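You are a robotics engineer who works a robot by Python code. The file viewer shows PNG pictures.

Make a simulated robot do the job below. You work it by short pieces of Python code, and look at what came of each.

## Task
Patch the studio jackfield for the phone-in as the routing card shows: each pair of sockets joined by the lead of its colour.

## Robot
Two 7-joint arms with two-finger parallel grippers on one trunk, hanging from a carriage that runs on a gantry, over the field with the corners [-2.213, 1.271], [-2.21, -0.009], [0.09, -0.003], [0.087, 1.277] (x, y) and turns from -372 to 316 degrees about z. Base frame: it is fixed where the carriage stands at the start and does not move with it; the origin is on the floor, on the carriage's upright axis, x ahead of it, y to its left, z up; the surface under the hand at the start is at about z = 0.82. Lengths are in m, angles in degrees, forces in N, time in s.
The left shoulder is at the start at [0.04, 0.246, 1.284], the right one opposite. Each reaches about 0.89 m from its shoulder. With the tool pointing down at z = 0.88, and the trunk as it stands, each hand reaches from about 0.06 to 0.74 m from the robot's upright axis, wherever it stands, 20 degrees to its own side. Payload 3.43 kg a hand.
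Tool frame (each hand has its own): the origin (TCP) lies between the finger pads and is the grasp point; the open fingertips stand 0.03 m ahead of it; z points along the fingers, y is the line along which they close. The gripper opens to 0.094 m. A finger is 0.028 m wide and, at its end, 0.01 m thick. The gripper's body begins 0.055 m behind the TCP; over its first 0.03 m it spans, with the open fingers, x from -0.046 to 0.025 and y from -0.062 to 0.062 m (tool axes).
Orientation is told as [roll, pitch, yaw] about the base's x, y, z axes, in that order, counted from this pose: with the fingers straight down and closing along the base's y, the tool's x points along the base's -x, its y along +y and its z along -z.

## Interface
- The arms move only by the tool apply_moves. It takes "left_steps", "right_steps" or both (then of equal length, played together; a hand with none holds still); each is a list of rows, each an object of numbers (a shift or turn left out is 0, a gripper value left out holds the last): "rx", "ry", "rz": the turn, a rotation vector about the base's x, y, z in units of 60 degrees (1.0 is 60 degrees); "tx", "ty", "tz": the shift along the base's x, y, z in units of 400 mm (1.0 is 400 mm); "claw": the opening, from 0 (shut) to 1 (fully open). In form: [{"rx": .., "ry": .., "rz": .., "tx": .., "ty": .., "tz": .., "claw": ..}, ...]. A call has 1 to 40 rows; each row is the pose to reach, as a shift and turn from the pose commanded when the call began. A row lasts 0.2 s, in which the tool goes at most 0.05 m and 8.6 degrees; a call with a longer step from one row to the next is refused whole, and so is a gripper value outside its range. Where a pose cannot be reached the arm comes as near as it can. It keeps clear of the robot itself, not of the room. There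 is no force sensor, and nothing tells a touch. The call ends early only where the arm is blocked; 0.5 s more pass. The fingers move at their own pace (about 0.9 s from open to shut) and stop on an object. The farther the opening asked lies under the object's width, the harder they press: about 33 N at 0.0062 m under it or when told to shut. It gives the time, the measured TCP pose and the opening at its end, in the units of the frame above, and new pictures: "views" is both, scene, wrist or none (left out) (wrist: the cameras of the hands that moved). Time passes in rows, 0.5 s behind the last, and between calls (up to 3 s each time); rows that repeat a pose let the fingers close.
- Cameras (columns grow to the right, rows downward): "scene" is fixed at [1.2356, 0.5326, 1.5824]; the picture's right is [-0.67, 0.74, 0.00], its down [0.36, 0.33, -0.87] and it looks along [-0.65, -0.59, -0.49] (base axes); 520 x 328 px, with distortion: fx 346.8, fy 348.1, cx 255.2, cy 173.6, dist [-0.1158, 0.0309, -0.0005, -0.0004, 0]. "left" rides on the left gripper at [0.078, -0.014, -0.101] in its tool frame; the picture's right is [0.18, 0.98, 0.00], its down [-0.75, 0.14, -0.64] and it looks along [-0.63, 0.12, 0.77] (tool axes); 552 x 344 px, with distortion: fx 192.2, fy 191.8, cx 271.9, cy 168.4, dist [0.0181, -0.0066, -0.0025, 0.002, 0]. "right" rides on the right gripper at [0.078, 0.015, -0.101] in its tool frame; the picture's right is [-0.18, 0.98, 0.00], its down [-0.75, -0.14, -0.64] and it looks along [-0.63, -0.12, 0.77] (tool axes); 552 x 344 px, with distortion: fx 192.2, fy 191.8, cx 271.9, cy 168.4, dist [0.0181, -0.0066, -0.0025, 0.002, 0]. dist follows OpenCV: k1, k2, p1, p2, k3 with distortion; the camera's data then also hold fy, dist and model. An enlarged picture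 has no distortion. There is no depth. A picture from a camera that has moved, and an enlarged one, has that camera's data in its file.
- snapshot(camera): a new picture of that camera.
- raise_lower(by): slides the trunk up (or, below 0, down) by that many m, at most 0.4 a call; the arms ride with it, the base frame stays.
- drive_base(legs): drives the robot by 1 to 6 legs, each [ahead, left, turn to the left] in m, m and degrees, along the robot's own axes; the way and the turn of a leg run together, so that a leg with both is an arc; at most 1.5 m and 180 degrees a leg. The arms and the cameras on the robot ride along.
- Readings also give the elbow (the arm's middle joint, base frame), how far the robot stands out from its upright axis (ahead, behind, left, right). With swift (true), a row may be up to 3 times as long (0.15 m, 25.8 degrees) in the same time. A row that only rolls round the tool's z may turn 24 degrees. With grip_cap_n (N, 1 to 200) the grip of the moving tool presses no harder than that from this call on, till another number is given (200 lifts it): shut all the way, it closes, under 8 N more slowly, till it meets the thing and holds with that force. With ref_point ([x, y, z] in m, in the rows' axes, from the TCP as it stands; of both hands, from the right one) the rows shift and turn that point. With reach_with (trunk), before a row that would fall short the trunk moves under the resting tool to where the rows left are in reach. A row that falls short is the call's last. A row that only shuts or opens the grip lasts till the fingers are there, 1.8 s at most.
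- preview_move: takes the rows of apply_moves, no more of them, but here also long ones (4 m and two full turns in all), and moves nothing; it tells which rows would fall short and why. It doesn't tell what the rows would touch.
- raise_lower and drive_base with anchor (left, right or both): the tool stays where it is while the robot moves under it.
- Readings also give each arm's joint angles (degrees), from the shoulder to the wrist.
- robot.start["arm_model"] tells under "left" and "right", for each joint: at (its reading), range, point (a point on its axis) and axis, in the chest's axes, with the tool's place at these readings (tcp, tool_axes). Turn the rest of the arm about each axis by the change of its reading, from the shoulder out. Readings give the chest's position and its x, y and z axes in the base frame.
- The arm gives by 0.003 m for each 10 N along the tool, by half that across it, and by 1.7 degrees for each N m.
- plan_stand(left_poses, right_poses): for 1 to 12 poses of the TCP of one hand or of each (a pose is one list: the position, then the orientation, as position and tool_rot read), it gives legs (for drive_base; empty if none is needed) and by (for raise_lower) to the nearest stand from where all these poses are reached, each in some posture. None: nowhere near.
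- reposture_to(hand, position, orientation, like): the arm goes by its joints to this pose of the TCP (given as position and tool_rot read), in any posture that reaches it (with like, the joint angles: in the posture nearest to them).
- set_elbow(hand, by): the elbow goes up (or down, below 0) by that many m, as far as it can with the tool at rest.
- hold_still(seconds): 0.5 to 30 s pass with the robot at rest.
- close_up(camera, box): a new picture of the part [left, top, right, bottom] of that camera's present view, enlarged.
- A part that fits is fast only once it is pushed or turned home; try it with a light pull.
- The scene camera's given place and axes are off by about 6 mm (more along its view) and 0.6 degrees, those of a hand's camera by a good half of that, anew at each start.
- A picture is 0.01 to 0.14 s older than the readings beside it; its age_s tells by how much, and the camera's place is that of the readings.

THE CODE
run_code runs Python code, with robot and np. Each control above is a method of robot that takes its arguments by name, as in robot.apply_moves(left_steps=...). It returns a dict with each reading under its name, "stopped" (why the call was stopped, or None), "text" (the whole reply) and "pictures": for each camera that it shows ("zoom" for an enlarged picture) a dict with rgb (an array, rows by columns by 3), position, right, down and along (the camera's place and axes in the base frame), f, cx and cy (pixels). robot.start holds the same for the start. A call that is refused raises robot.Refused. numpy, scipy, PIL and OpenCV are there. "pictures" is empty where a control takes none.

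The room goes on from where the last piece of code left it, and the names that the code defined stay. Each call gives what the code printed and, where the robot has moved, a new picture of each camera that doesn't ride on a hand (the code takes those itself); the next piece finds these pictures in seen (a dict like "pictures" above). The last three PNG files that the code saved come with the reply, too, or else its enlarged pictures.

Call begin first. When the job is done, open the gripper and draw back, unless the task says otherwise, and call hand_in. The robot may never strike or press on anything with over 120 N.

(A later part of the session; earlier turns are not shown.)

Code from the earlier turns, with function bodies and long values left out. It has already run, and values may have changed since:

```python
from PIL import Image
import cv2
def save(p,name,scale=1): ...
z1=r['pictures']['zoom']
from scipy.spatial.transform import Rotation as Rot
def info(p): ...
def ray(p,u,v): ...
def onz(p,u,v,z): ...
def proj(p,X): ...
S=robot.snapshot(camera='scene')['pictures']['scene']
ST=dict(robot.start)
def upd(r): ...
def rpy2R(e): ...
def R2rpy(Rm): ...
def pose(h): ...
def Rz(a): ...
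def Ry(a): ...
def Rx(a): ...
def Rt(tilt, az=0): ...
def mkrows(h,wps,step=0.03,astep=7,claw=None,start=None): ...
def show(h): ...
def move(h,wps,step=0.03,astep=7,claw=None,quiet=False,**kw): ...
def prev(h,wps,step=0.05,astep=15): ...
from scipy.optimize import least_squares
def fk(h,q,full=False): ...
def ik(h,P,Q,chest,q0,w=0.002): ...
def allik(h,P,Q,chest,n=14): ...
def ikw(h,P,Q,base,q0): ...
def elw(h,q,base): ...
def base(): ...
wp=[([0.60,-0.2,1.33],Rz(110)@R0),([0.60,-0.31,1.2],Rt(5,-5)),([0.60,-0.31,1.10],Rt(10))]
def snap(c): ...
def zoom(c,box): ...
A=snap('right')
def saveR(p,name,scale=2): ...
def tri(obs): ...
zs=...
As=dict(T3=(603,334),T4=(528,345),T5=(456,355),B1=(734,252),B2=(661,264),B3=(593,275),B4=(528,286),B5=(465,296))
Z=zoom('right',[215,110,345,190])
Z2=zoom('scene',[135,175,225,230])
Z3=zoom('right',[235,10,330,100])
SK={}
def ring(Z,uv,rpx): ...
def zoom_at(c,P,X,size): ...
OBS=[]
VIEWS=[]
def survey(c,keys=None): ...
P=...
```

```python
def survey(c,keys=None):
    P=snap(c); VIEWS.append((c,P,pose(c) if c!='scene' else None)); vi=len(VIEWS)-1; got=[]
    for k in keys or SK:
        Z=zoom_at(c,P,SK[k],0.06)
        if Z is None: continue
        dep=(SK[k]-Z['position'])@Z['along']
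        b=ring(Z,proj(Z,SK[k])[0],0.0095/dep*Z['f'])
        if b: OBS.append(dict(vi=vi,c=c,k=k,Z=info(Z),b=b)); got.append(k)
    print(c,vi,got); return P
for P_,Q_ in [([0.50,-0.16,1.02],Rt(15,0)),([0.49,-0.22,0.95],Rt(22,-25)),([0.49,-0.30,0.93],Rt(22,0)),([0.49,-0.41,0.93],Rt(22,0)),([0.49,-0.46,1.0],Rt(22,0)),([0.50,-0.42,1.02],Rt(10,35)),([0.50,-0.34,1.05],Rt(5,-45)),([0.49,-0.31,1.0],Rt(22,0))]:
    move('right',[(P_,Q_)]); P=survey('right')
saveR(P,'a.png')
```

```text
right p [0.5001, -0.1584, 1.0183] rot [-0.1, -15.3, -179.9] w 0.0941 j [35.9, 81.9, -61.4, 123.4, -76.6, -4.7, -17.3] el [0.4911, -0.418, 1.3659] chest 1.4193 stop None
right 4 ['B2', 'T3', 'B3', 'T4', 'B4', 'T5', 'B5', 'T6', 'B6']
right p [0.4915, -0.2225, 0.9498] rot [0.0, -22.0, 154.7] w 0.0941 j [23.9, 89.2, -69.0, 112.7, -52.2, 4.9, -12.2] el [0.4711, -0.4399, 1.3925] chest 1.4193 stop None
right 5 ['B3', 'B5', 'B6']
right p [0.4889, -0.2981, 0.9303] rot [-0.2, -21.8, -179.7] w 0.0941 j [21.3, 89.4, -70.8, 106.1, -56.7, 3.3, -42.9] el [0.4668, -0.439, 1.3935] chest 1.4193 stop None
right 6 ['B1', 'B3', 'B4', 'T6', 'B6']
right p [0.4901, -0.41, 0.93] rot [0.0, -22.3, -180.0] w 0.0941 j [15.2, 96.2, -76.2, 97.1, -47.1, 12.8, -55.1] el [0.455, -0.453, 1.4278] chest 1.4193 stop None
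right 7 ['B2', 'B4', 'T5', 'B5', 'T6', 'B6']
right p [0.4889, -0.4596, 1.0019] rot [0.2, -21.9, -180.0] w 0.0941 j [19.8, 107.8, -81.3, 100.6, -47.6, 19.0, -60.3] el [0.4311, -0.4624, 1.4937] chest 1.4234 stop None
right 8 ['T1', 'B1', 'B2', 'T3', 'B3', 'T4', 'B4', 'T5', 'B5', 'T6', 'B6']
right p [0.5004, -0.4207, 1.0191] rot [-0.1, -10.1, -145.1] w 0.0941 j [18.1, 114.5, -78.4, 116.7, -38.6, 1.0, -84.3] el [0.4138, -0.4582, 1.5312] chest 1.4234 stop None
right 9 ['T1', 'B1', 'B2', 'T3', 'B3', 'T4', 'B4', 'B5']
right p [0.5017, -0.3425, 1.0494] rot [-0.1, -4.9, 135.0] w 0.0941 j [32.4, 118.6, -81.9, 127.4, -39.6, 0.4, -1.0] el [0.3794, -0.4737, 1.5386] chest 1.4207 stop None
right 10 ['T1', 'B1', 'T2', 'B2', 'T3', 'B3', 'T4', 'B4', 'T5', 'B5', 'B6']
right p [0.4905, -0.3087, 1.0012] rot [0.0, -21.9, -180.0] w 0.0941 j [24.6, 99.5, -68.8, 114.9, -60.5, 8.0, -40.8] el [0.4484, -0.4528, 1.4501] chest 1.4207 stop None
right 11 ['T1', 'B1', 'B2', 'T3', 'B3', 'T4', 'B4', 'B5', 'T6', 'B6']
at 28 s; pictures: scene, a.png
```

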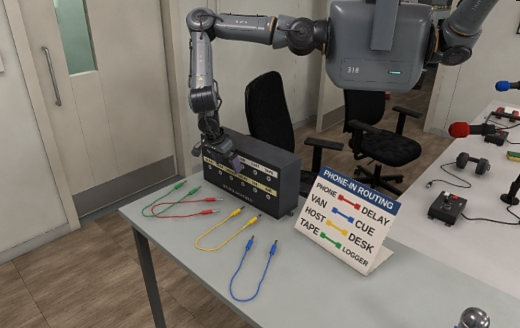

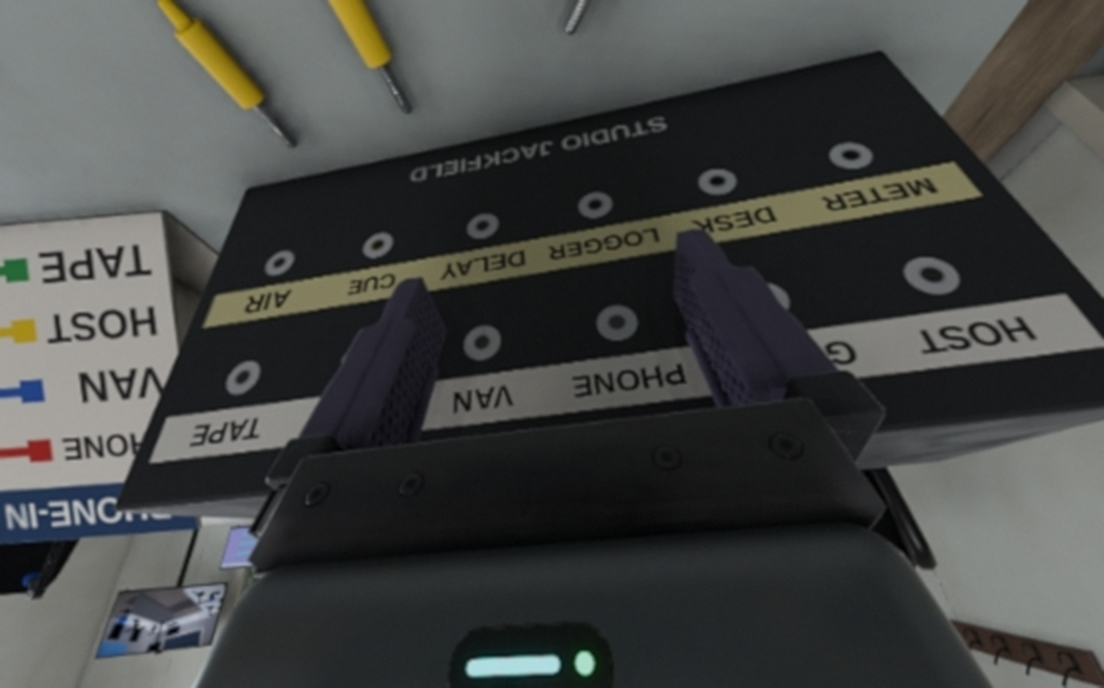

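```python
CAL={'right':np.zeros(6),'left':np.zeros(6),'scene':np.zeros(6)}
def fix(Z,c,cal=None,extra=None):
    cal=CAL[c] if cal is None else cal
    C=np.stack([Z['right'],Z['down'],Z['along']],1); U,_,Vt=np.linalg.svd(C); C=U@Vt
    p=np.array(Z['position'])+C@cal[:3]/1000; C2=C@Rot.from_rotvec(np.radians(cal[3:6])).as_matrix()
    if extra is not None: p=p+extra[:3]/1000; C2=Rot.from_rotvec(np.radians(extra[3:])).as_matrix()@C2
    o=dict(Z); o.update(position=p,right=C2[:,0],down=C2[:,1],along=C2[:,2]); return o
def grid(g):
    x0,y0,zb,zt,yaw,sp=g; e=np.array([-np.sin(np.radians(yaw)),np.cos(np.radians(yaw)),0]); o={}
    for i in range(6):
        o['B%d'%(i+1)]=np.array([x0,y0,zb])+e*sp*(i-2.5); o['T%d'%(i+1)]=np.array([x0,y0,zt])+e*sp*(i-2.5)
    return o
def pin(Z,X):
    X=X-Z['position']; d=X@Z['along']; return np.array([Z['cx']+Z['f']*(X@Z['right'])/d,Z['cy']+Z['f']*(X@Z['down'])/d]),d
def bundle(which='inn',pp=0.0):
    ob=[o for o in OBS if o['c']=='right']; vs=sorted({o['vi'] for o in ob})
    def res(x):
        G=grid(x[:6]); r=[]
        for o in ob:
            j=vs.index(o['vi']); Z=fix(o['Z'],'right',x[6:12],x[12+6*j:18+6*j]); uv,d=pin(Z,G[o['k']])
            r+=list((uv-o['b'][which]-pp)*d/Z['f']*1000/0.1)
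        ex=x[12:].reshape(-1,6)
        return np.r_[r,x[6:9]/3,x[9:12]/0.35,(ex[:,:3]/0.4).ravel(),(ex[:,3:]/0.08).ravel()]
    x0=np.r_[0.425,-0.303,0.902,0.975,-1.7,0.0665,np.zeros(6+6*len(vs))]
    s=least_squares(res,x0,x_scale=np.r_[[1e-3]*4,0.1,1e-4,np.ones(6+6*len(vs))],loss='soft_l1',f_scale=2)
    cov=np.linalg.inv(s.jac.T@s.jac); sd=np.sqrt(np.diag(cov))
    print(which,'grid',s.x[:6],'cal',s.x[6:12],'\n sd',sd[:12],'rms mm',np.sqrt(np.mean(s.fun[:2*len(ob)]**2))*0.1,'view rms',s.x[12:].reshape(-1,6).std(0))
    return s
s1=bundle('inn'); s2=bundle('out')
```

```text
inn grid [ 0.4461 -0.3026  0.8994  0.9744  0.1221  0.064 ] cal [-2.4106 -5.1157  0.6304 -0.0714 -0.031   0.2074] 
 sd [0.0004 0.0005 0.0014 0.0014 0.0814 0.0001 0.4418 1.1227 0.8767 0.0343 0.0725 0.0492] rms mm 0.03097425659018424 view rms [0.6795 0.3924 0.4253 0.0302 0.0413 0.0537]
out grid [ 0.4454 -0.3026  0.8999  0.9749  0.1138  0.064 ] cal [-2.3252 -4.7763  0.7979 -0.0973 -0.033   0.2111] 
 sd [0.0004 0.0004 0.0014 0.0013 0.0794 0.0001 0.4382 1.1128 0.8748 0.0342 0.0709 0.0482] rms mm 0.03129712395523409 view rms [0.6657 0.4067 0.4161 0.032  0.0396 0.0485]
at 28 s; pictures: none, as the robot has not moved
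```

```python
SK=grid(s1.x[:6]); CAL['right']=s1.x[6:12]
def survey(c,keys=None,rad=0.009):
    P=snap(c); VIEWS.append((c,P,pose(c) if c!='scene' else None)); vi=len(VIEWS)-1; got=[]
    for k in keys or SK:
        Z=zoom_at(c,fix(P,c),SK[k],0.05)
        if Z is None: continue
        uv,dep=pin(fix(Z,c),SK[k])
        b=ring(Z,uv,rad/dep*Z['f'])
        if b: OBS.append(dict(vi=vi,c=c,k=k,Z=info(Z),b=b)); got.append(k)
    print(c,vi,got); return P
for P_,Q_ in [([0.54,-0.32,1.06],Rt(-15,0)),([0.54,-0.36,1.03],Rx(-30)@Rt(15,0)),([0.54,-0.28,1.03],Rx(30)@Rt(15,0)),([0.52,-0.34,0.99],Rt(45,-20)),([0.55,-0.42,1.1],Rt(0,0))]:
    rr=robot.preview_move(right_steps=mkrows('right',[(P_,Q_)]))
    if 'every row is in reach' not in rr['text']: print(rr['text'][:200]); continue
    move('right',[(P_,Q_)]); P=survey('right')
s1=bundle('inn'); s2=bundle('out')
ql=ST['left_joint angles']
def tool_look(dirv,up_sign):
    z=np.array(dirv,float); z/=np.linalg.norm(z); x=np.array([0,0,up_sign*1.]); x-=z*(x@z); x/=np.linalg.norm(x); return np.stack([x,np.cross(z,x),z],1)
for nm,P_,Q_ in [('under45',[0.55,0.0,0.98],Rt(45,80)),('under35',[0.55,0.0,0.98],Rt(35,80)),('top',[0.57,0.02,0.95],tool_look([0,-1,-0.3],1)),('top2',[0.57,0.02,0.96],tool_look([0.4,-1,-0.3],1))]:
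    B=Rz(35.1); b=base()
    print(nm)
    for q,mg in allik('left',B.T@(np.array(P_)-[b[0],b[1],0]),B.T@Q_,np.array([0,0,b[3]]),n=10): print('   ',q.round(0),round(mg),elw('left',q,b).round(2))
```

```text
right p [0.5401, -0.3189, 1.0596] rot [0.0, 14.6, 179.9] w 0.0941 j [30.0, 119.8, -81.5, 134.5, -27.4, -20.0, -45.0] el [0.3798, -0.4684, 1.5438] chest 1.4204 stop None
right 12 ['B2', 'B3', 'T3', 'B4', 'T4']
right p [0.5399, -0.3606, 1.0283] rot [31.0, -12.7, 172.6] w 0.0941 j [-44.6, 109.0, -3.8, 112.9, -72.1, -3.2, -20.5] el [0.5194, -0.3821, 1.4767] chest 1.4201 stop None
right 13 ['B1', 'T1', 'B2', 'T2', 'T3', 'B5', 'B6', 'T6']
right p [0.5392, -0.2805, 1.0327] rot [-31.1, -12.9, -172.4] w 0.0941 j [0.4, 111.1, -61.8, 110.4, -15.6, 34.7, -45.6] el [0.4515, -0.4387, 1.5169] chest 1.4221 stop None
right 14 ['B1', 'T1', 'B2', 'B4', 'T4', 'B5', 'T5', 'B6']
right p [0.5217, -0.3391, 0.9866] rot [0.2, -45.2, 159.8] w 0.0941 j [21.6, 83.8, -61.4, 77.5, -84.8, 33.5, -53.5] el [0.4768, -0.427, 1.3684] chest 1.4201 stop None
right 15 ['B1', 'T1', 'B2', 'B3', 'T3', 'B4', 'T4', 'B5', 'B6']
right p [0.5478, -0.4184, 1.1013] rot [0.3, 0.1, -179.9] w 0.0941 j [32.9, 125.9, -78.7, 119.3, -42.5, 8.6, -54.1] el [0.3501, -0.4707, 1.5671] chest 1.4204 stop None
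right 16 ['B1', 'T1', 'B2', 'T2', 'B3', 'T3', 'B5', 'T5', 'B6', 'T6']
inn grid [ 0.4459 -0.3026  0.9011  0.9761  0.0634  0.0639] cal [-2.1482 -3.5584 -0.0831 -0.0623 -0.0502  0.2533] 
 sd [0.0003 0.0004 0.0005 0.0005 0.0614 0.0001 0.3938 0.4213 0.422  0.0293 0.0549 0.0392] rms mm 0.0349170372532041 view rms [0.6526 0.4603 0.4064 0.1825 0.0444 0.0547]
out grid [ 0.4453 -0.3027  0.9013  0.9762  0.0608  0.0639] cal [-2.0914 -3.5632  0.3014 -0.0912 -0.0475  0.2559] 
 sd [0.0003 0.0004 0.0005 0.0005 0.0608 0.0001 0.3882 0.4195 0.4236 0.0292 0.0545 0.0389] rms mm 0.036328703968328234 view rms [0.6316 0.4807 0.399  0.1811 0.0453 0.0508]
under45
under35
top
top2
    [  53.   -8. -107.   45.   -4.   39. -129.] 15 [0.23 0.31 1.22]
    [ 47. -22. -59.  13. -57.  28. 172.] 0 [0.25 0.24 1.22]
at 39 s; pictures: scene, 255_zoom.png, 256_zoom.png, 257_zoom.png
```

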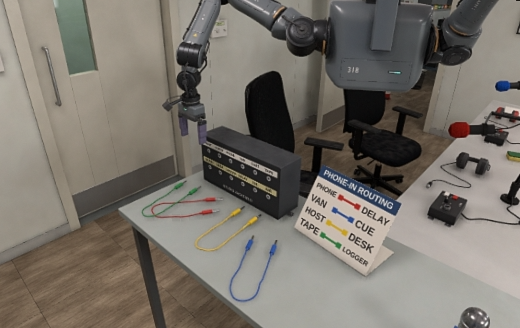

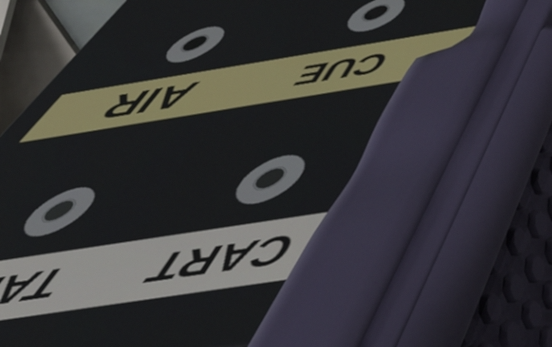

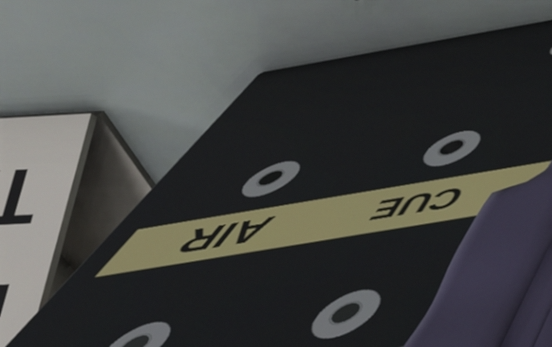

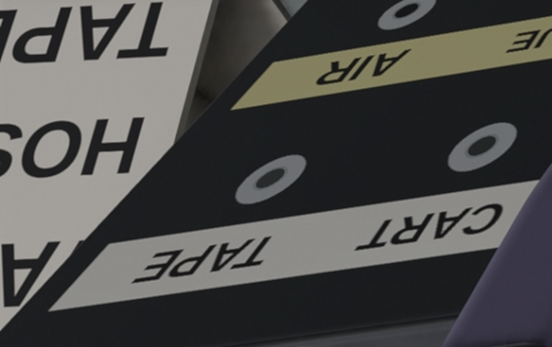

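```python
print(s1.x[12:].reshape(-1,6).round(2))
SK=grid(s1.x[:6]); CAL['right']=s1.x[6:12]
move('right',[([0.58,-0.50,1.12],Rt(0,0))])
# rough scene cal from hand-picked pixels, then refined on rings
def fitcam(c,obs,sp,sr):
    def res(x):
        r=[]
        for Z,X,uv in obs:
            u,d=pin(fix(Z,c,x),X); r+=list((u-uv)*d/Z['f']*1000/0.25)
        return np.r_[r,x[:3]/sp,x[3:]/sr]
    s=least_squares(res,CAL[c],loss='soft_l1'); print(c,s.x,'rms mm',np.sqrt(np.mean(s.fun[:-6]**2))*0.25,np.sqrt(np.diag(np.linalg.inv(s.jac.T@s.jac)))); return s.x
CAL['scene']=fitcam('scene',[(z1,SK[k],np.array(v)) for k,v in zs.items()],np.array([6,6,12]),0.6)
survey('scene')
CAL['scene']=fitcam('scene',[(o['Z'],SK[o['k']],(o['b']['inn']+o['b']['out'])/2) for o in OBS if o['c']=='scene'],np.array([6,6,12]),0.6)
A=snap('right'); saveR(A,'a.png')
```

```text
[[-0.19  0.59  0.09  0.07  0.04 -0.07]
 [-1.86 -0.45 -0.31  0.08  0.05 -0.01]
 [-0.73  0.02 -0.01  0.01  0.04 -0.06]
 [ 0.54  0.41  0.14  0.   -0.04 -0.14]
 [-0.12 -0.28  0.73 -0.03 -0.02  0.02]
 [ 0.18 -0.12  0.31  0.    0.01  0.01]
 [-0.74 -0.02 -0.82  0.04 -0.03  0.06]
 [ 0.59 -0.37 -0.7  -0.01  0.   -0.01]
 [-0.57  0.88  0.23  0.04  0.06 -0.  ]
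 [ 0.19 -0.04 -0.23  0.03 -0.06  0.05]
 [ 0.66 -0.56 -0.17  0.02 -0.05 -0.02]
 [ 0.81  0.14 -0.02  0.05 -0.03  0.02]
 [-0.2  -0.25 -0.15 -0.08  0.05  0.01]
 [ 0.21  0.43  0.76  0.07 -0.06  0.04]
 [-0.5   0.1   0.34 -0.73  0.08  0.09]
 [ 0.36  0.52  0.02  0.02 -0.03  0.03]
 [ 0.32 -1.01 -0.19 -0.15 -0.05 -0.06]]
right p [0.5798, -0.5008, 1.1198] rot [-0.2, 0.3, -179.9] w 0.0941 j [30.5, 125.8, -80.4, 103.9, -40.8, 20.3, -64.4] el [0.3559, -0.4694, 1.5725] chest 1.4204 stop None
scene [-4.3754  3.0408 -2.2425 -0.2573 -0.5607 -0.8412] rms mm 0.5138103597109592 [3.553  4.3549 3.5101 0.1963 0.1601 0.1212]
scene 17 ['B1', 'T1', 'B2', 'T2', 'B3', 'T3', 'B4', 'T4', 'B5', 'T5', 'B6', 'T6']
scene [-2.6623 -3.9996 -1.1898 -0.5667 -0.6187 -0.7479] rms mm 0.07041330417426399 [2.4223 2.585  2.1007 0.1161 0.1092 0.0848]
at 40 s; pictures: scene, a.png
```

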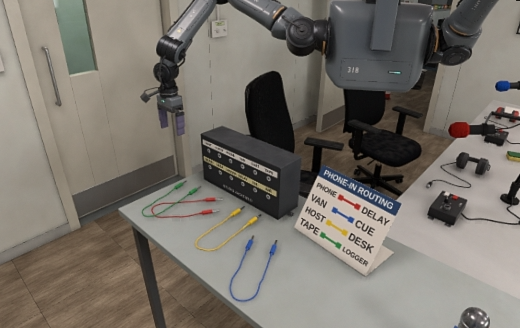

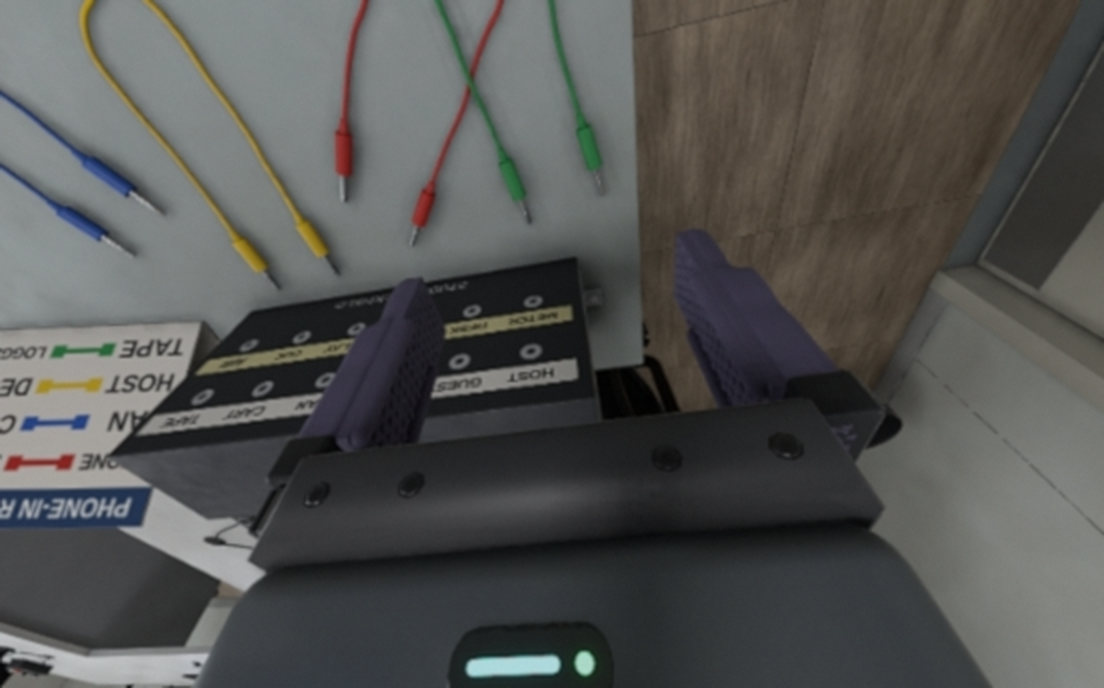

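```python
def cmask(rgb,col):
    a=np.asarray(rgb).astype(np.float32); a=cv2.GaussianBlur(a,(0,0),0.7); r,g,b=a[...,0],a[...,1],a[...,2]; s=r+g+b+15
    v={'red':(r-g)/s,'green':(g-r)/s,'blue':(b-r)/s,'yellow':((r+g)/2-b)/s}[col]
    w={'red':r-(g+b)/2,'green':g-(r+b)/2,'blue':b-(r+g)/2,'yellow':np.minimum(r,g)-b}[col]
    return (v>0.12)&(w>12)
DIM=dict(rh=0.0075,Lh=0.04,rp=0.0032,Lp=0.03,Lb=0.014,rb1=0.0048,rb2=0.003)
def axis(az,el): return np.array([-np.cos(np.radians(az))*np.cos(np.radians(el)),-np.sin(np.radians(az))*np.cos(np.radians(el)),np.sin(np.radians(el))])
def azel(d): return np.degrees(np.arctan2(-d[1],-d[0])),np.degrees(np.arcsin(d[2]))
TH=np.linspace(0,2*np.pi,48,endpoint=False)
def pinN(Z,X):
    X=X-Z['position']; d=X@Z['along']; return np.stack([Z['cx']+Z['f']*(X@Z['right'])/d,Z['cy']+Z['f']*(X@Z['down'])/d],1)
from scipy.spatial import ConvexHull
def hull(Z,F,d,secs):
    e1=np.cross(d,[0,0,1.]); e1/=np.linalg.norm(e1); e2=np.cross(d,e1)
    X=np.concatenate([F+d*s+r*(np.outer(np.cos(TH),e1)+np.outer(np.sin(TH),e2)) for s,r in secs]); U=pinN(Z,X); H=ConvexHull(U); return U[H.vertices],H.equations
def secs(D):
    c=0.0008
    return dict(h=[(0,D['rh']-c),(-c,D['rh']),(-D['Lh']+c,D['rh']),(-D['Lh'],D['rh']-c)],b=[(-D['Lh'],D['rb1']),(-D['Lh']-D['Lb'],D['rb2'])],
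      p=[(0,D['rp']),(D['Lp']-0.003,D['rp']),(D['Lp']-0.001,D['rp']*0.75),(D['Lp'],D['rp']*0.35)])
def sdist(eq,pts): return (pts@eq[:,:2].T+eq[:,2]).max(1)
def overlay(Z,F,d,scale=2,extra=(),D=None):
    im=cv2.resize(np.asarray(Z['rgb']).astype(np.uint8),None,fx=scale,fy=scale,interpolation=cv2.INTER_CUBIC)
    if F is not None:
        for k,sc in secs(D or DIM).items():
            U,_=hull(Z,F,d,sc); cv2.polylines(im,[(((U+.5)*scale-.5)*16).astype(np.int32)],True,(255,0,255),1,cv2.LINE_AA,4)
    for X in extra:
        u=(pin(Z,X)[0]+.5)*scale-.5; cv2.drawMarker(im,tuple(np.round(u).astype(int).tolist()),(0,255,255),cv2.MARKER_CROSS,14,1)
    return im
def contour_pts(Z,col):
    m=cmask(Z['rgb'],col).astype(np.uint8); m=cv2.morphologyEx(m,cv2.MORPH_CLOSE,np.ones((3,3),np.uint8))
    m=cv2.resize(cv2.GaussianBlur(m.astype(np.float32),(0,0),0.8),None,fx=3,fy=3,interpolation=cv2.INTER_LINEAR)>0.5
    cs,_=cv2.findContours(m.astype(np.uint8),cv2.RETR_EXTERNAL,cv2.CHAIN_APPROX_NONE)
    cs=[c[::3,0] for c in cs if len(c)>120]
    if not cs: return np.zeros((0,2))
    p=(np.concatenate(cs)+.5)/3-.5; H,W=Z['rgb'].shape[:2]
    return p[(p[:,0]>2)&(p[:,1]>2)&(p[:,0]<W-3)&(p[:,1]<H-3)]
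def plugres(Z,pts,F,d,D):
    sc=secs(D); dep=(F-Z['position'])@Z['along']
    return np.minimum(sdist(hull(Z,F,d,sc['h'])[1],pts),sdist(hull(Z,F,d,sc['b'])[1],pts))*dep/Z['f']*1000
Af=fix(A,'right')
PL={}
for k,col,(f_,r_) in [('g1','green',((596,170),(586,128))),('g2','green',((520,200),(506,160))),('r1','red',((418,226),(429,193))),('r2','red',((344,176),(343,133))),('y1','yellow',((323,256),(303,224))),('y2','yellow',((263,272),(238,241))),('b1','blue',((131,193),(88,162))),('b2','blue',((102,236),(62,211)))]:
    F=onz(Af,f_[0]/2,f_[1]/2,0.828); Rr=onz(Af,r_[0]/2,r_[1]/2,0.828); d=(F-Rr)/np.linalg.norm(F-Rr)
    PL[k]=dict(col=col,F=F,d=d); print(k,F,azel(d),np.linalg.norm(F-Rr))
Sf=fix(S,'scene')
for k in PL:
    p=PL[k]; c=p['F']-0.012*p['d']
    p['Z']=[fix(zoom_at('right',Af,c,0.11),'right'),fix(zoom_at('scene',Sf,c,0.1),'scene')]
Image.fromarray(np.vstack([np.hstack([cv2.resize(overlay(Z,PL[k]['F'],PL[k]['d'],1),(520,328)) for Z in PL[k]['Z']]) for k in ('g2','r2','y1')])).save('a.png')
```

```text
g1 [ 0.5357 -0.5412  0.828 ] (np.float64(8.085404245535543), np.float64(0.0)) 0.03826219957624425
g2 [ 0.5212 -0.4623  0.828 ] (np.float64(6.552536498146718), np.float64(1.592293927665614e-13)) 0.03994934133959019
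r1 [ 0.5142 -0.3489  0.828 ] (np.float64(-38.712857876945314), np.float64(0.0)) 0.039503270468127565
r2 [ 0.5757 -0.2978  0.828 ] (np.float64(-28.196400395986025), np.float64(0.0)) 0.03966665218084986
y1 [ 0.5001 -0.2295  0.828 ] (np.float64(0.1301775234712999), np.float64(0.0)) 0.038242069856427224
y2 [ 0.4937 -0.1496  0.828 ] (np.float64(2.435597430255408), np.float64(-1.6030706112063487e-13)) 0.039680780861799644
b1 [ 0.5991 -0.0774  0.828 ] (np.float64(25.443819337155585), np.float64(0.0)) 0.036482448293640654
b2 [ 0.5652 -0.0058  0.828 ] (np.float64(27.603844184494776), np.float64(0.0)) 0.03534465138165227
at 40 s; pictures: a.png
```

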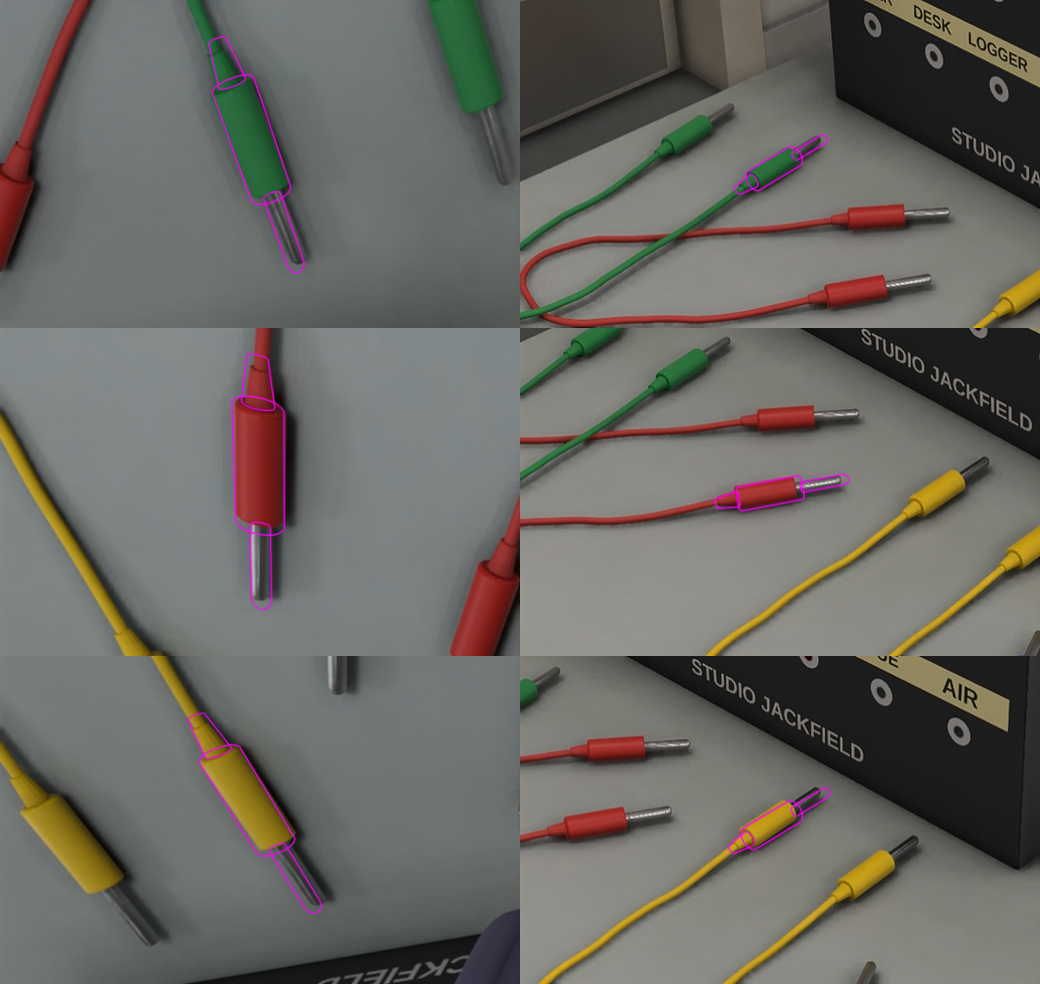

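```python
def near_pts(Z,col,F,d,tol=3.0,back=0.010):
    pts=contour_pts(Z,col)
    if len(pts)==0: return pts
    r=plugres(Z,pts,F,d,DIM); a=pin(Z,F)[0]; b=pin(Z,F-d*(DIM['Lh']+back))[0]; t=((pts-a)@(b-a))/((b-a)@(b-a))
    return pts[(np.abs(r)<tol)&(t<1)]
keys=list(PL)
for it in range(2):
    for k in keys: PL[k]['pts']=[near_pts(Z,PL[k]['col'],PL[k]['F'],PL[k]['d'],3.5 if it==0 else 1.5,0.007)[::3] for Z in PL[k]['Z']]
    def res(x):
        D=dict(DIM); D.update(rh=x[0]/1000,Lh=x[1]/1000,rb1=x[2]/1000); r=[]
        for i,k in enumerate(keys):
            F=np.array([x[10+3*i]/1000,x[11+3*i]/1000,x[3]/1000]); d=axis(x[12+3*i],0)
            Zr,Zs=PL[k]['Z']
            r+=list(plugres(Zr,PL[k]['pts'][0],F,d,D)/0.2); r+=list(plugres(fix(Zs,'scene',x[4:10]),PL[k]['pts'][1],F,d,D)/0.4)
        for o in OBS:
            if o['c']=='scene':
                u,dd=pin(fix(fix(o['Z'],'scene'),'scene',x[4:10]),SK[o['k']]); r+=list((u-(o['b']['inn']+o['b']['out'])/2)*dd/o['Z']['f']*1000/0.03)
        return np.r_[r,x[4:7]/5,x[7:10]/0.4]
    x0=np.r_[DIM['rh']*1000,DIM['Lh']*1000,DIM['rb1']*1000,PL['g1']['F'][2]*1000,np.zeros(6),np.concatenate([[PL[k]['F'][0]*1000,PL[k]['F'][1]*1000,azel(PL[k]['d'])[0]] for k in keys])]
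    s=least_squares(res,x0,loss='soft_l1',max_nfev=12,diff_step=None); x=s.x; print(x[:10],np.median(np.abs(s.fun)))
    DIM.update(rh=x[0]/1000,Lh=x[1]/1000,rb1=x[2]/1000)
    for i,k in enumerate(keys): PL[k]['F']=np.array([x[10+3*i]/1000,x[11+3*i]/1000,x[3]/1000]); PL[k]['d']=axis(x[12+3*i],0)
CAL['scene']=CAL['scene']+x[4:10]
for k in keys: PL[k]['Z'][1]=fix(PL[k]['Z'][1],'scene',x[4:10]); print(k,PL[k]['F'],np.round(azel(PL[k]['d'])[0],1))
DIM['Lb']=0.011
Image.fromarray(np.vstack([np.hstack([cv2.resize(overlay(Z,PL[k]['F'],PL[k]['d'],1),(520,328)) for Z in PL[k]['Z']]) for k in ('g2','r2','y1')])).save('a.png')
```

```text
[  7.4678  39.044    4.2678 828.0092   0.0603   0.4997  -0.5479   0.025    0.0199  -0.1246] 1.0868978908837819
[  7.4679  37.3043   4.4092 828.7082   0.8246   1.4092   1.3905   0.0641  -0.0377  -0.0457] 0.6801565684635906
g1 [ 0.5385 -0.5404  0.8287] 11.4
g2 [ 0.5237 -0.4626  0.8287] 9.4
r1 [ 0.517  -0.3505  0.8287] -39.2
r2 [ 0.5781 -0.2994  0.8287] -29.5
y1 [ 0.5027 -0.2321  0.8287] 3.5
y2 [ 0.498  -0.1527  0.8287] 3.6
b1 [ 0.5998 -0.0794  0.8287] 26.2
b2 [ 0.5646 -0.008   0.8287] 26.6
at 40 s; pictures: a.png
```

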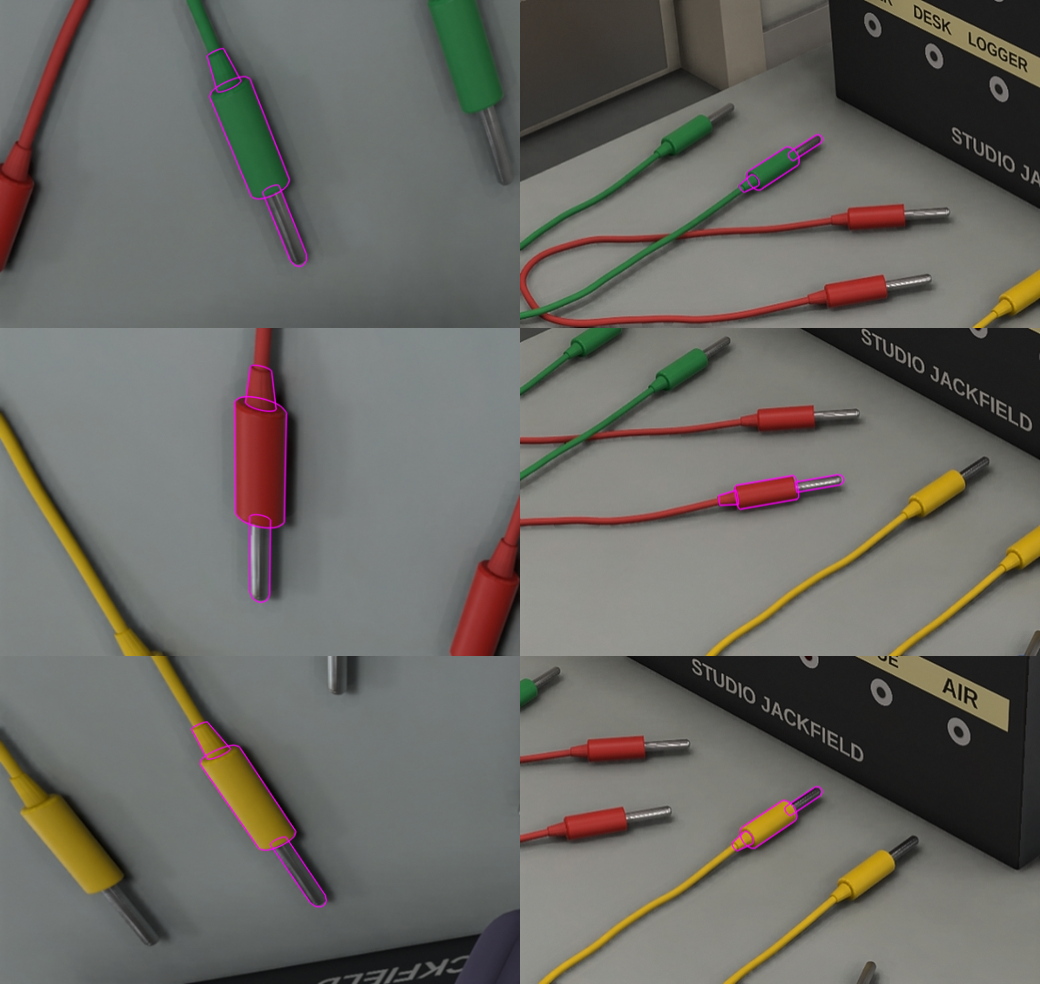

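```python
DIM.update(rh=0.0075,Lh=0.0368); TZ=0.8212
move('right',[([0.62,-0.20,1.05],Rt(0,-42))],claw=0.35)
upd(robot.hold_still(seconds=0.6))
p,Q=pose('right'); Sf=fix(snap('scene'),'scene')
Z=fix(zoom_at('scene',Sf,p,0.1),'scene')
w=ST['right_width']/2
Image.fromarray(overlay(Z,None,None,2,[p+Q@np.array([a,b,c]) for a in(-0.014,0.014) for b in (-w,w) for c in (0.03,0.0)])).save('a.png')
Z=fix(zoom_at('scene',Sf,p+[0,0,0.1],0.33),'scene')
Image.fromarray(overlay(Z,None,None,2,[p,p+Q@np.array([0.078,0.015,-0.101])])).save('b.png')
saveR(zoom('right',[200,90,350,230]),'c.png',1.6)
```

```text
right p [0.6204, -0.2023, 1.0517] rot [0.1, -0.1, 137.9] w 0.0324 j [35.5, 87.9, -53.9, 114.5, -73.9, -8.9, 11.9] el [0.4763, -0.4348, 1.4008] chest 1.4197 stop None
at 43 s; pictures: scene, a.png, b.png, c.png
```

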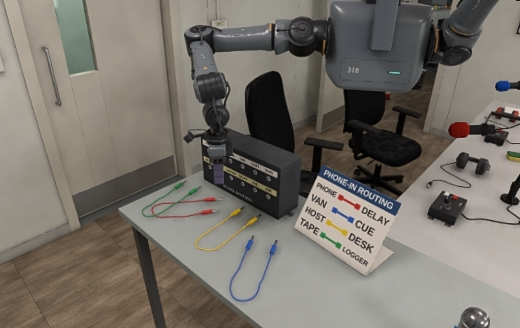

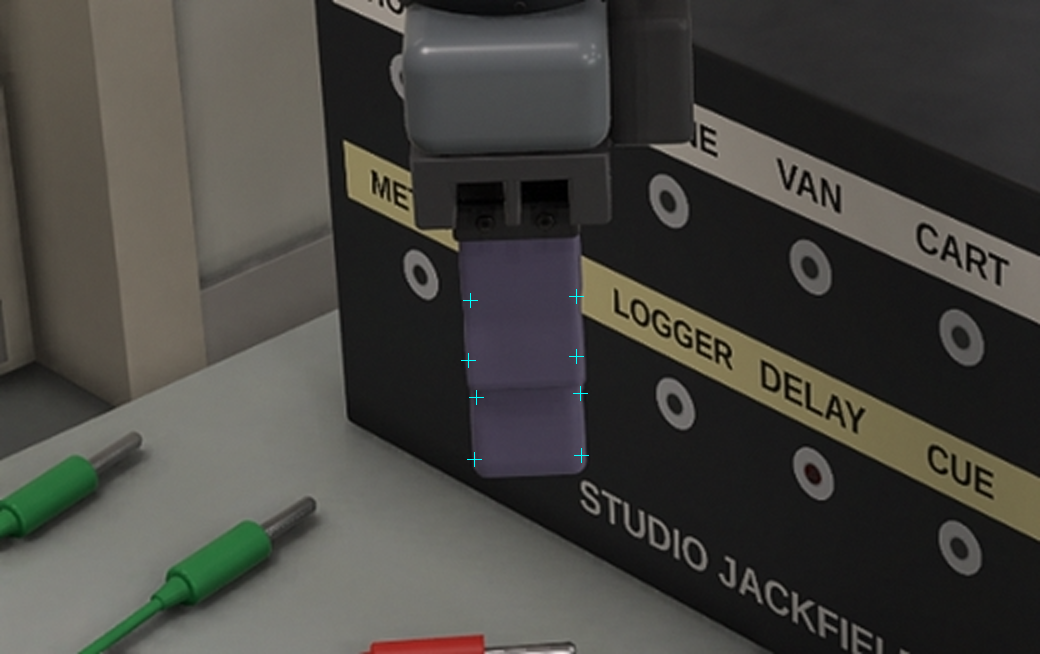

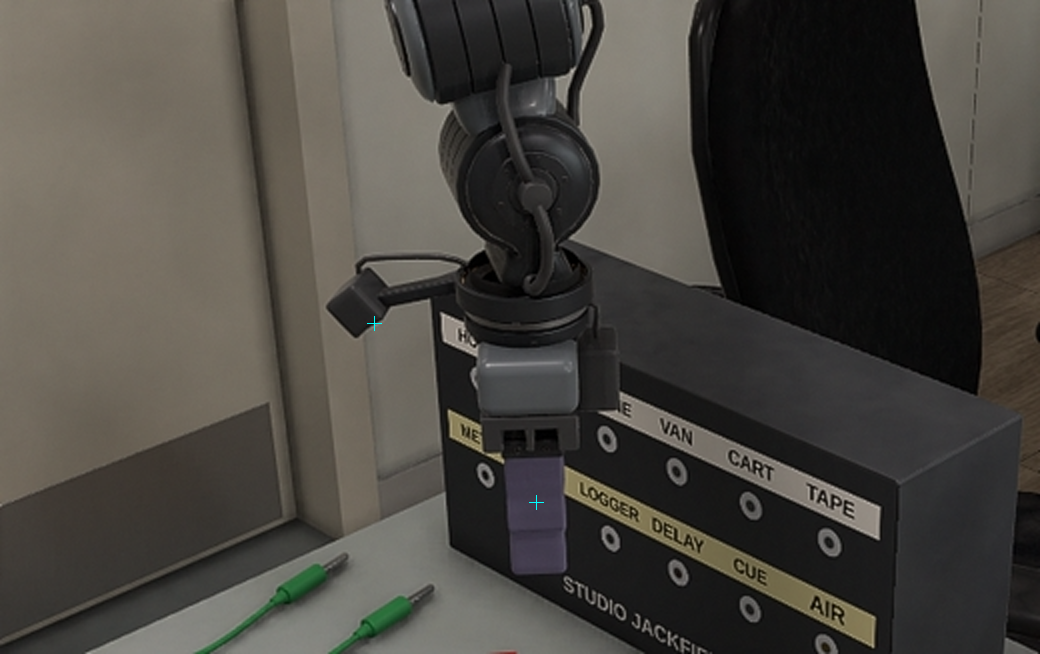

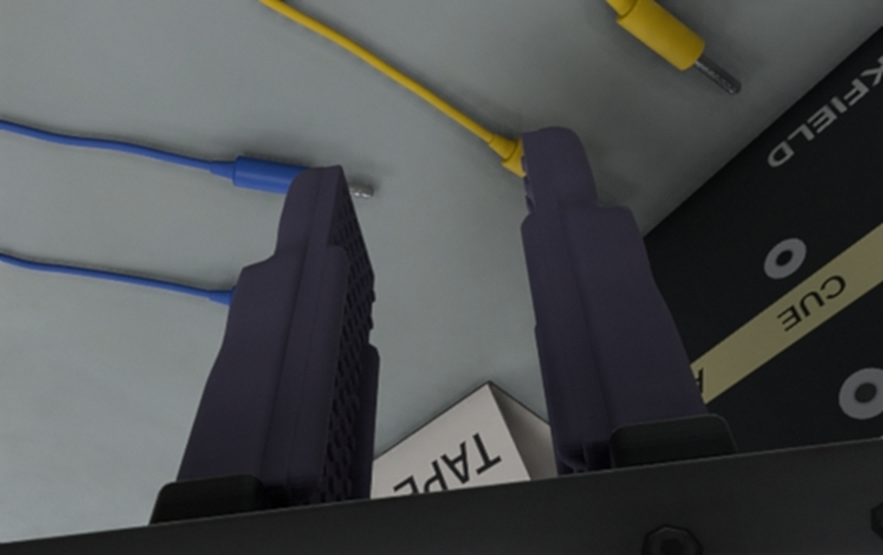

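```python
def go(wps,h='right',step=0.03,astep=7,claw=None,quiet=False,**kw):
    rows=mkrows(h,wps,step,astep,claw)
    t=robot.preview_move(**{h+'_steps':rows})['text']
    if 'every row is in reach' not in t: raise RuntimeError(t[:400])
    r=move(h,wps,step,astep,claw,quiet,**kw)
    if r['stopped']: raise RuntimeError('stopped '+str(r['stopped']))
    return r
def topview(name='a.png',z=0.824,xr=(0.43,0.85),yr=(-0.62,0.16),res=0.0007):
    Sf=fix(snap('scene'),'scene')
    ys=np.arange(yr[0],yr[1],res); xs=np.arange(xr[0],xr[1],res); Y,X=np.meshgrid(ys,xs); P=np.stack([X.ravel(),Y.ravel(),np.full(X.size,z)],1)
    out=np.zeros(X.shape+(3,),np.uint8)
    for box in ([105,150,325,315],[115,160,235,240],[175,180,295,260],[130,205,250,285]):
        Z=fix(zoom('scene',box),'scene'); U=pinN(Z,P).astype(np.float32); H,W=Z['rgb'].shape[:2]
        im=cv2.remap(np.asarray(Z['rgb']).astype(np.uint8),U[:,0].reshape(X.shape),U[:,1].reshape(X.shape),cv2.INTER_CUBIC)
        m=((U[:,0]>2)&(U[:,1]>2)&(U[:,0]<W-3)&(U[:,1]<H-3)).reshape(X.shape); out[m]=im[m]
    for x in np.arange(0.5,xr[1],0.1):
        for y in np.arange(-0.6,yr[1],0.1):
            u,v=int((y-yr[0])/res),int((x-xr[0])/res); cv2.drawMarker(out,(u,v),(255,255,255),cv2.MARKER_CROSS,8,1)
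            if abs(x-0.8)<0.01: cv2.putText(out,'y%.1f'%y,(u-15,v+20),0,0.45,(255,255,255),1)
        cv2.putText(out,'x%.1f'%x,(0,int((x-xr[0])/res)-8),0,0.45,(255,255,255),1)
    for i in range(6): cv2.putText(out,str(i+1),(int((SK['B%d'%(i+1)][1]-yr[0])/res)-4,22),0,0.5,(0,255,255),1)
    Image.fromarray(out).save(name)
go([([0.60,-0.33,1.15],Rt(10,0))])
topview()
```

```text
right p [0.6008, -0.3308, 1.1494] rot [0.0, -9.9, -180.1] w 0.0324 j [26.8, 113.1, -48.3, 112.9, -71.5, 18.8, -45.6] el [0.4146, -0.4574, 1.527] chest 1.4186 stop None
at 45 s; pictures: scene, a.png
```

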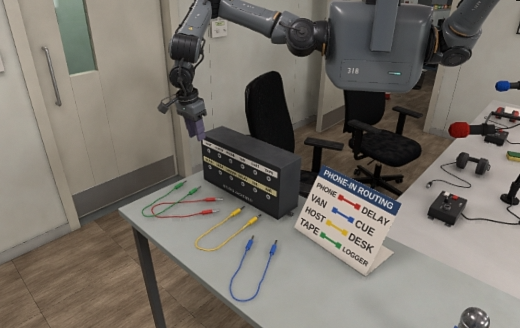

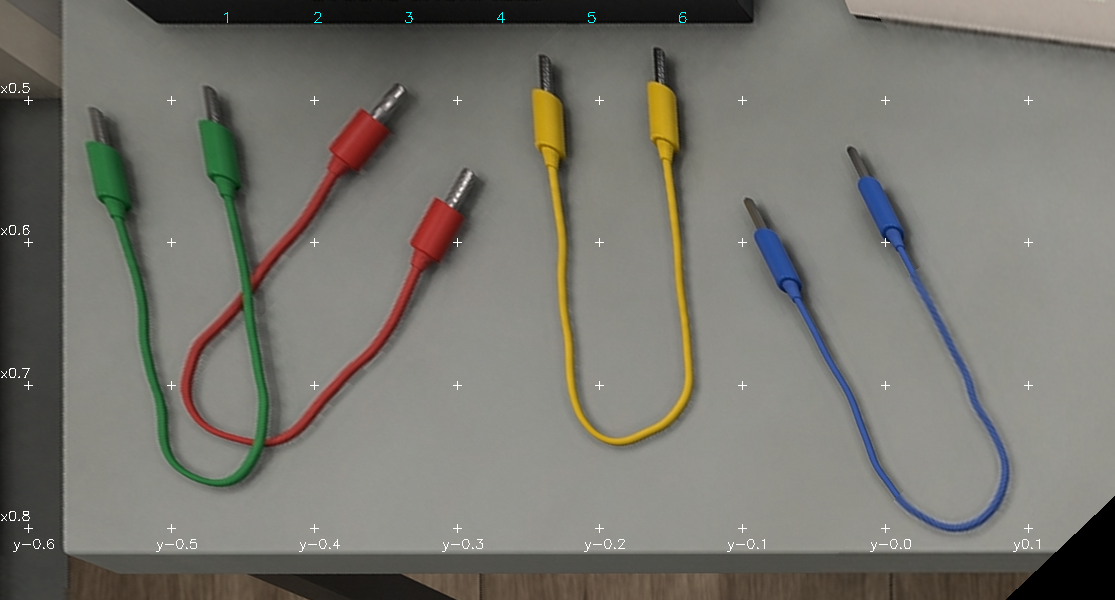

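```python
TILT=20; SC=0.033
def grasp_pose(F,d,dz=0.0,sc=None):
    az,el=azel(d); Q=Rt(TILT,az); c=F-d*(sc or SC); c=np.array([c[0],c[1],TZ+0.0006+dz])
    return c-Q@np.array([0.014,0,0.03]),Q
def fit_table(k,cams=('right',),free=False,name='a.png',tol0=4.0):
    p=PL[k]; Zs=[]
    for c in cams:
        P=fix(snap(c),c); Zs.append(fix(zoom_at(c,P,p['F']-0.012*p['d'],0.09),c))
    F,d=p['F'].copy(),p['d'].copy()
    for tol in (tol0,2.0,1.0):
        pts=[near_pts(Z,p['col'],F,d,tol,0.007)[::2] for Z in Zs]
        def un(x): return np.array([x[0],x[1],x[3]])/1000,axis(x[2],x[4])
        def res(x):
            F_,d_=un(x)
            return np.r_[np.concatenate([plugres(Z,q,F_,d_,DIM)/(0.2 if c=='right' else 0.5) for Z,q,c in zip(Zs,pts,cams)]),(x[3]-828.7)/(3 if free else 0.01),x[4]/(5 if free else 0.01)]
        s=least_squares(res,np.r_[F[0]*1000,F[1]*1000,azel(d)[0],F[2]*1000,azel(d)[1]],loss='soft_l1'); F,d=un(s.x)
    print(k,'F',F,'az,el',np.round(azel(d),1),'moved mm',((F-p['F'])*1000).round(1),'med',np.median(np.abs(s.fun)).round(2),[len(q) for q in pts])
    p['F'],p['d']=F,d
    Image.fromarray(np.vstack([cv2.resize(overlay(Z,F,d,2),(900,560)) for Z in Zs])).save(name)
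def hover(k,hgt=0.05,via=()):
    g,Q=grasp_pose(PL[k]['F'],PL[k]['d'])
    go(list(via)+[(g+[0,0,hgt],Q)],claw=0.36); upd(robot.hold_still(seconds=0.5))
g,Q=grasp_pose(PL['y1']['F'],PL['y1']['d']); print(g)
hover('y1',0.04,[([0.56,-0.24,0.98],Q)]); fit_table('y1',('right','scene'))
```

```text
[ 0.5327 -0.2303  0.8548]
right p [0.5306, -0.2294, 0.8952] rot [0.0, -20.0, -176.3] w 0.0337 j [14.8, 73.2, -51.1, 95.6, -70.9, -5.9, -45.9] el [0.4807, -0.411, 1.3061] chest 1.4186 stop None
y1 F [ 0.502  -0.2319  0.8287] az,el [3.7 0. ] moved mm [-0.7  0.2  0. ] med 1.46 [176, 48]
at 49 s; pictures: scene, a.png
```

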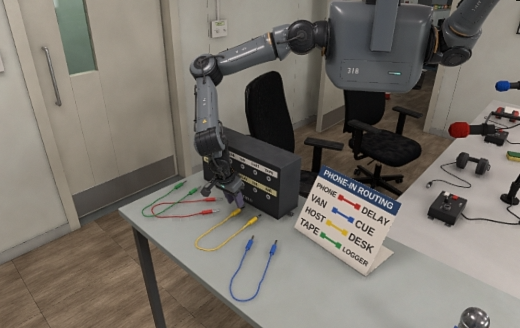

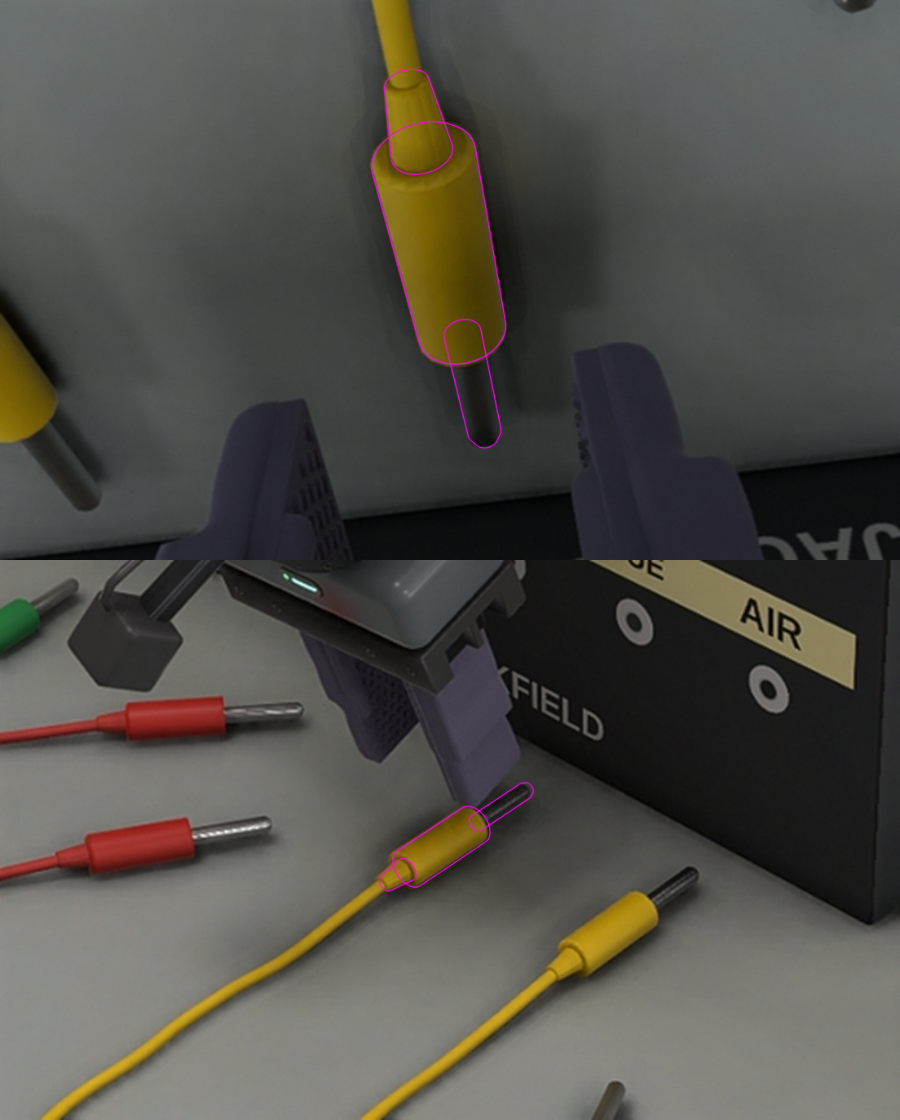

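```python
def claw(v,h='right',**kw):
    r=upd(robot.apply_moves(**{h+'_steps':[{'claw':v}]},**kw)); return r
def descend(k,dz=0.0,sc=None):
    g,Q=grasp_pose(PL[k]['F'],PL[k]['d'],dz,sc)
    go([(g+[0,0,0.008],Q)],step=0.015,quiet=True); go([(g,Q)],step=0.004); print('target',g)
def look(X,size=0.09,name='a.png',F=None,d=None,cams=('right','scene'),extra=()):
    ims=[];Zs=[]
    for c in cams:
        P=fix(snap(c),c); Z=fix(zoom_at(c,P,X,size if c!='right' else size*0.7),c); Zs.append(Z); ims.append(cv2.resize(overlay(Z,F,d,2,extra),(1000,628)))
    Image.fromarray(np.vstack(ims)).save(name); return Zs
descend('y1'); look(PL['y1']['F']-0.01*PL['y1']['d'],name='a.png',F=PL['y1']['F'],d=PL['y1']['d'])
claw(0.0); upd(robot.hold_still(seconds=0.6)); show('right')
look(PL['y1']['F']-0.01*PL['y1']['d'],name='b.png',F=PL['y1']['F'],d=PL['y1']['d']);
```

```text
right p [0.5329, -0.2305, 0.8547] rot [0.4, -19.8, -176.4] w 0.0337 j [14.7, 68.1, -53.1, 87.8, -68.5, -8.0, -50.5] el [0.476, -0.3955, 1.2757] chest 1.4186 stop None
target [ 0.5321 -0.23    0.8548]
right p [0.5328, -0.2305, 0.8546] rot [0.4, -19.8, -176.4] w 0.0135 j [14.7, 68.1, -53.1, 87.8, -68.5, -8.0, -50.5] el [0.476, -0.3955, 1.2757] chest 1.4186 stop None
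at 53 s; pictures: scene, a.png, b.png
```

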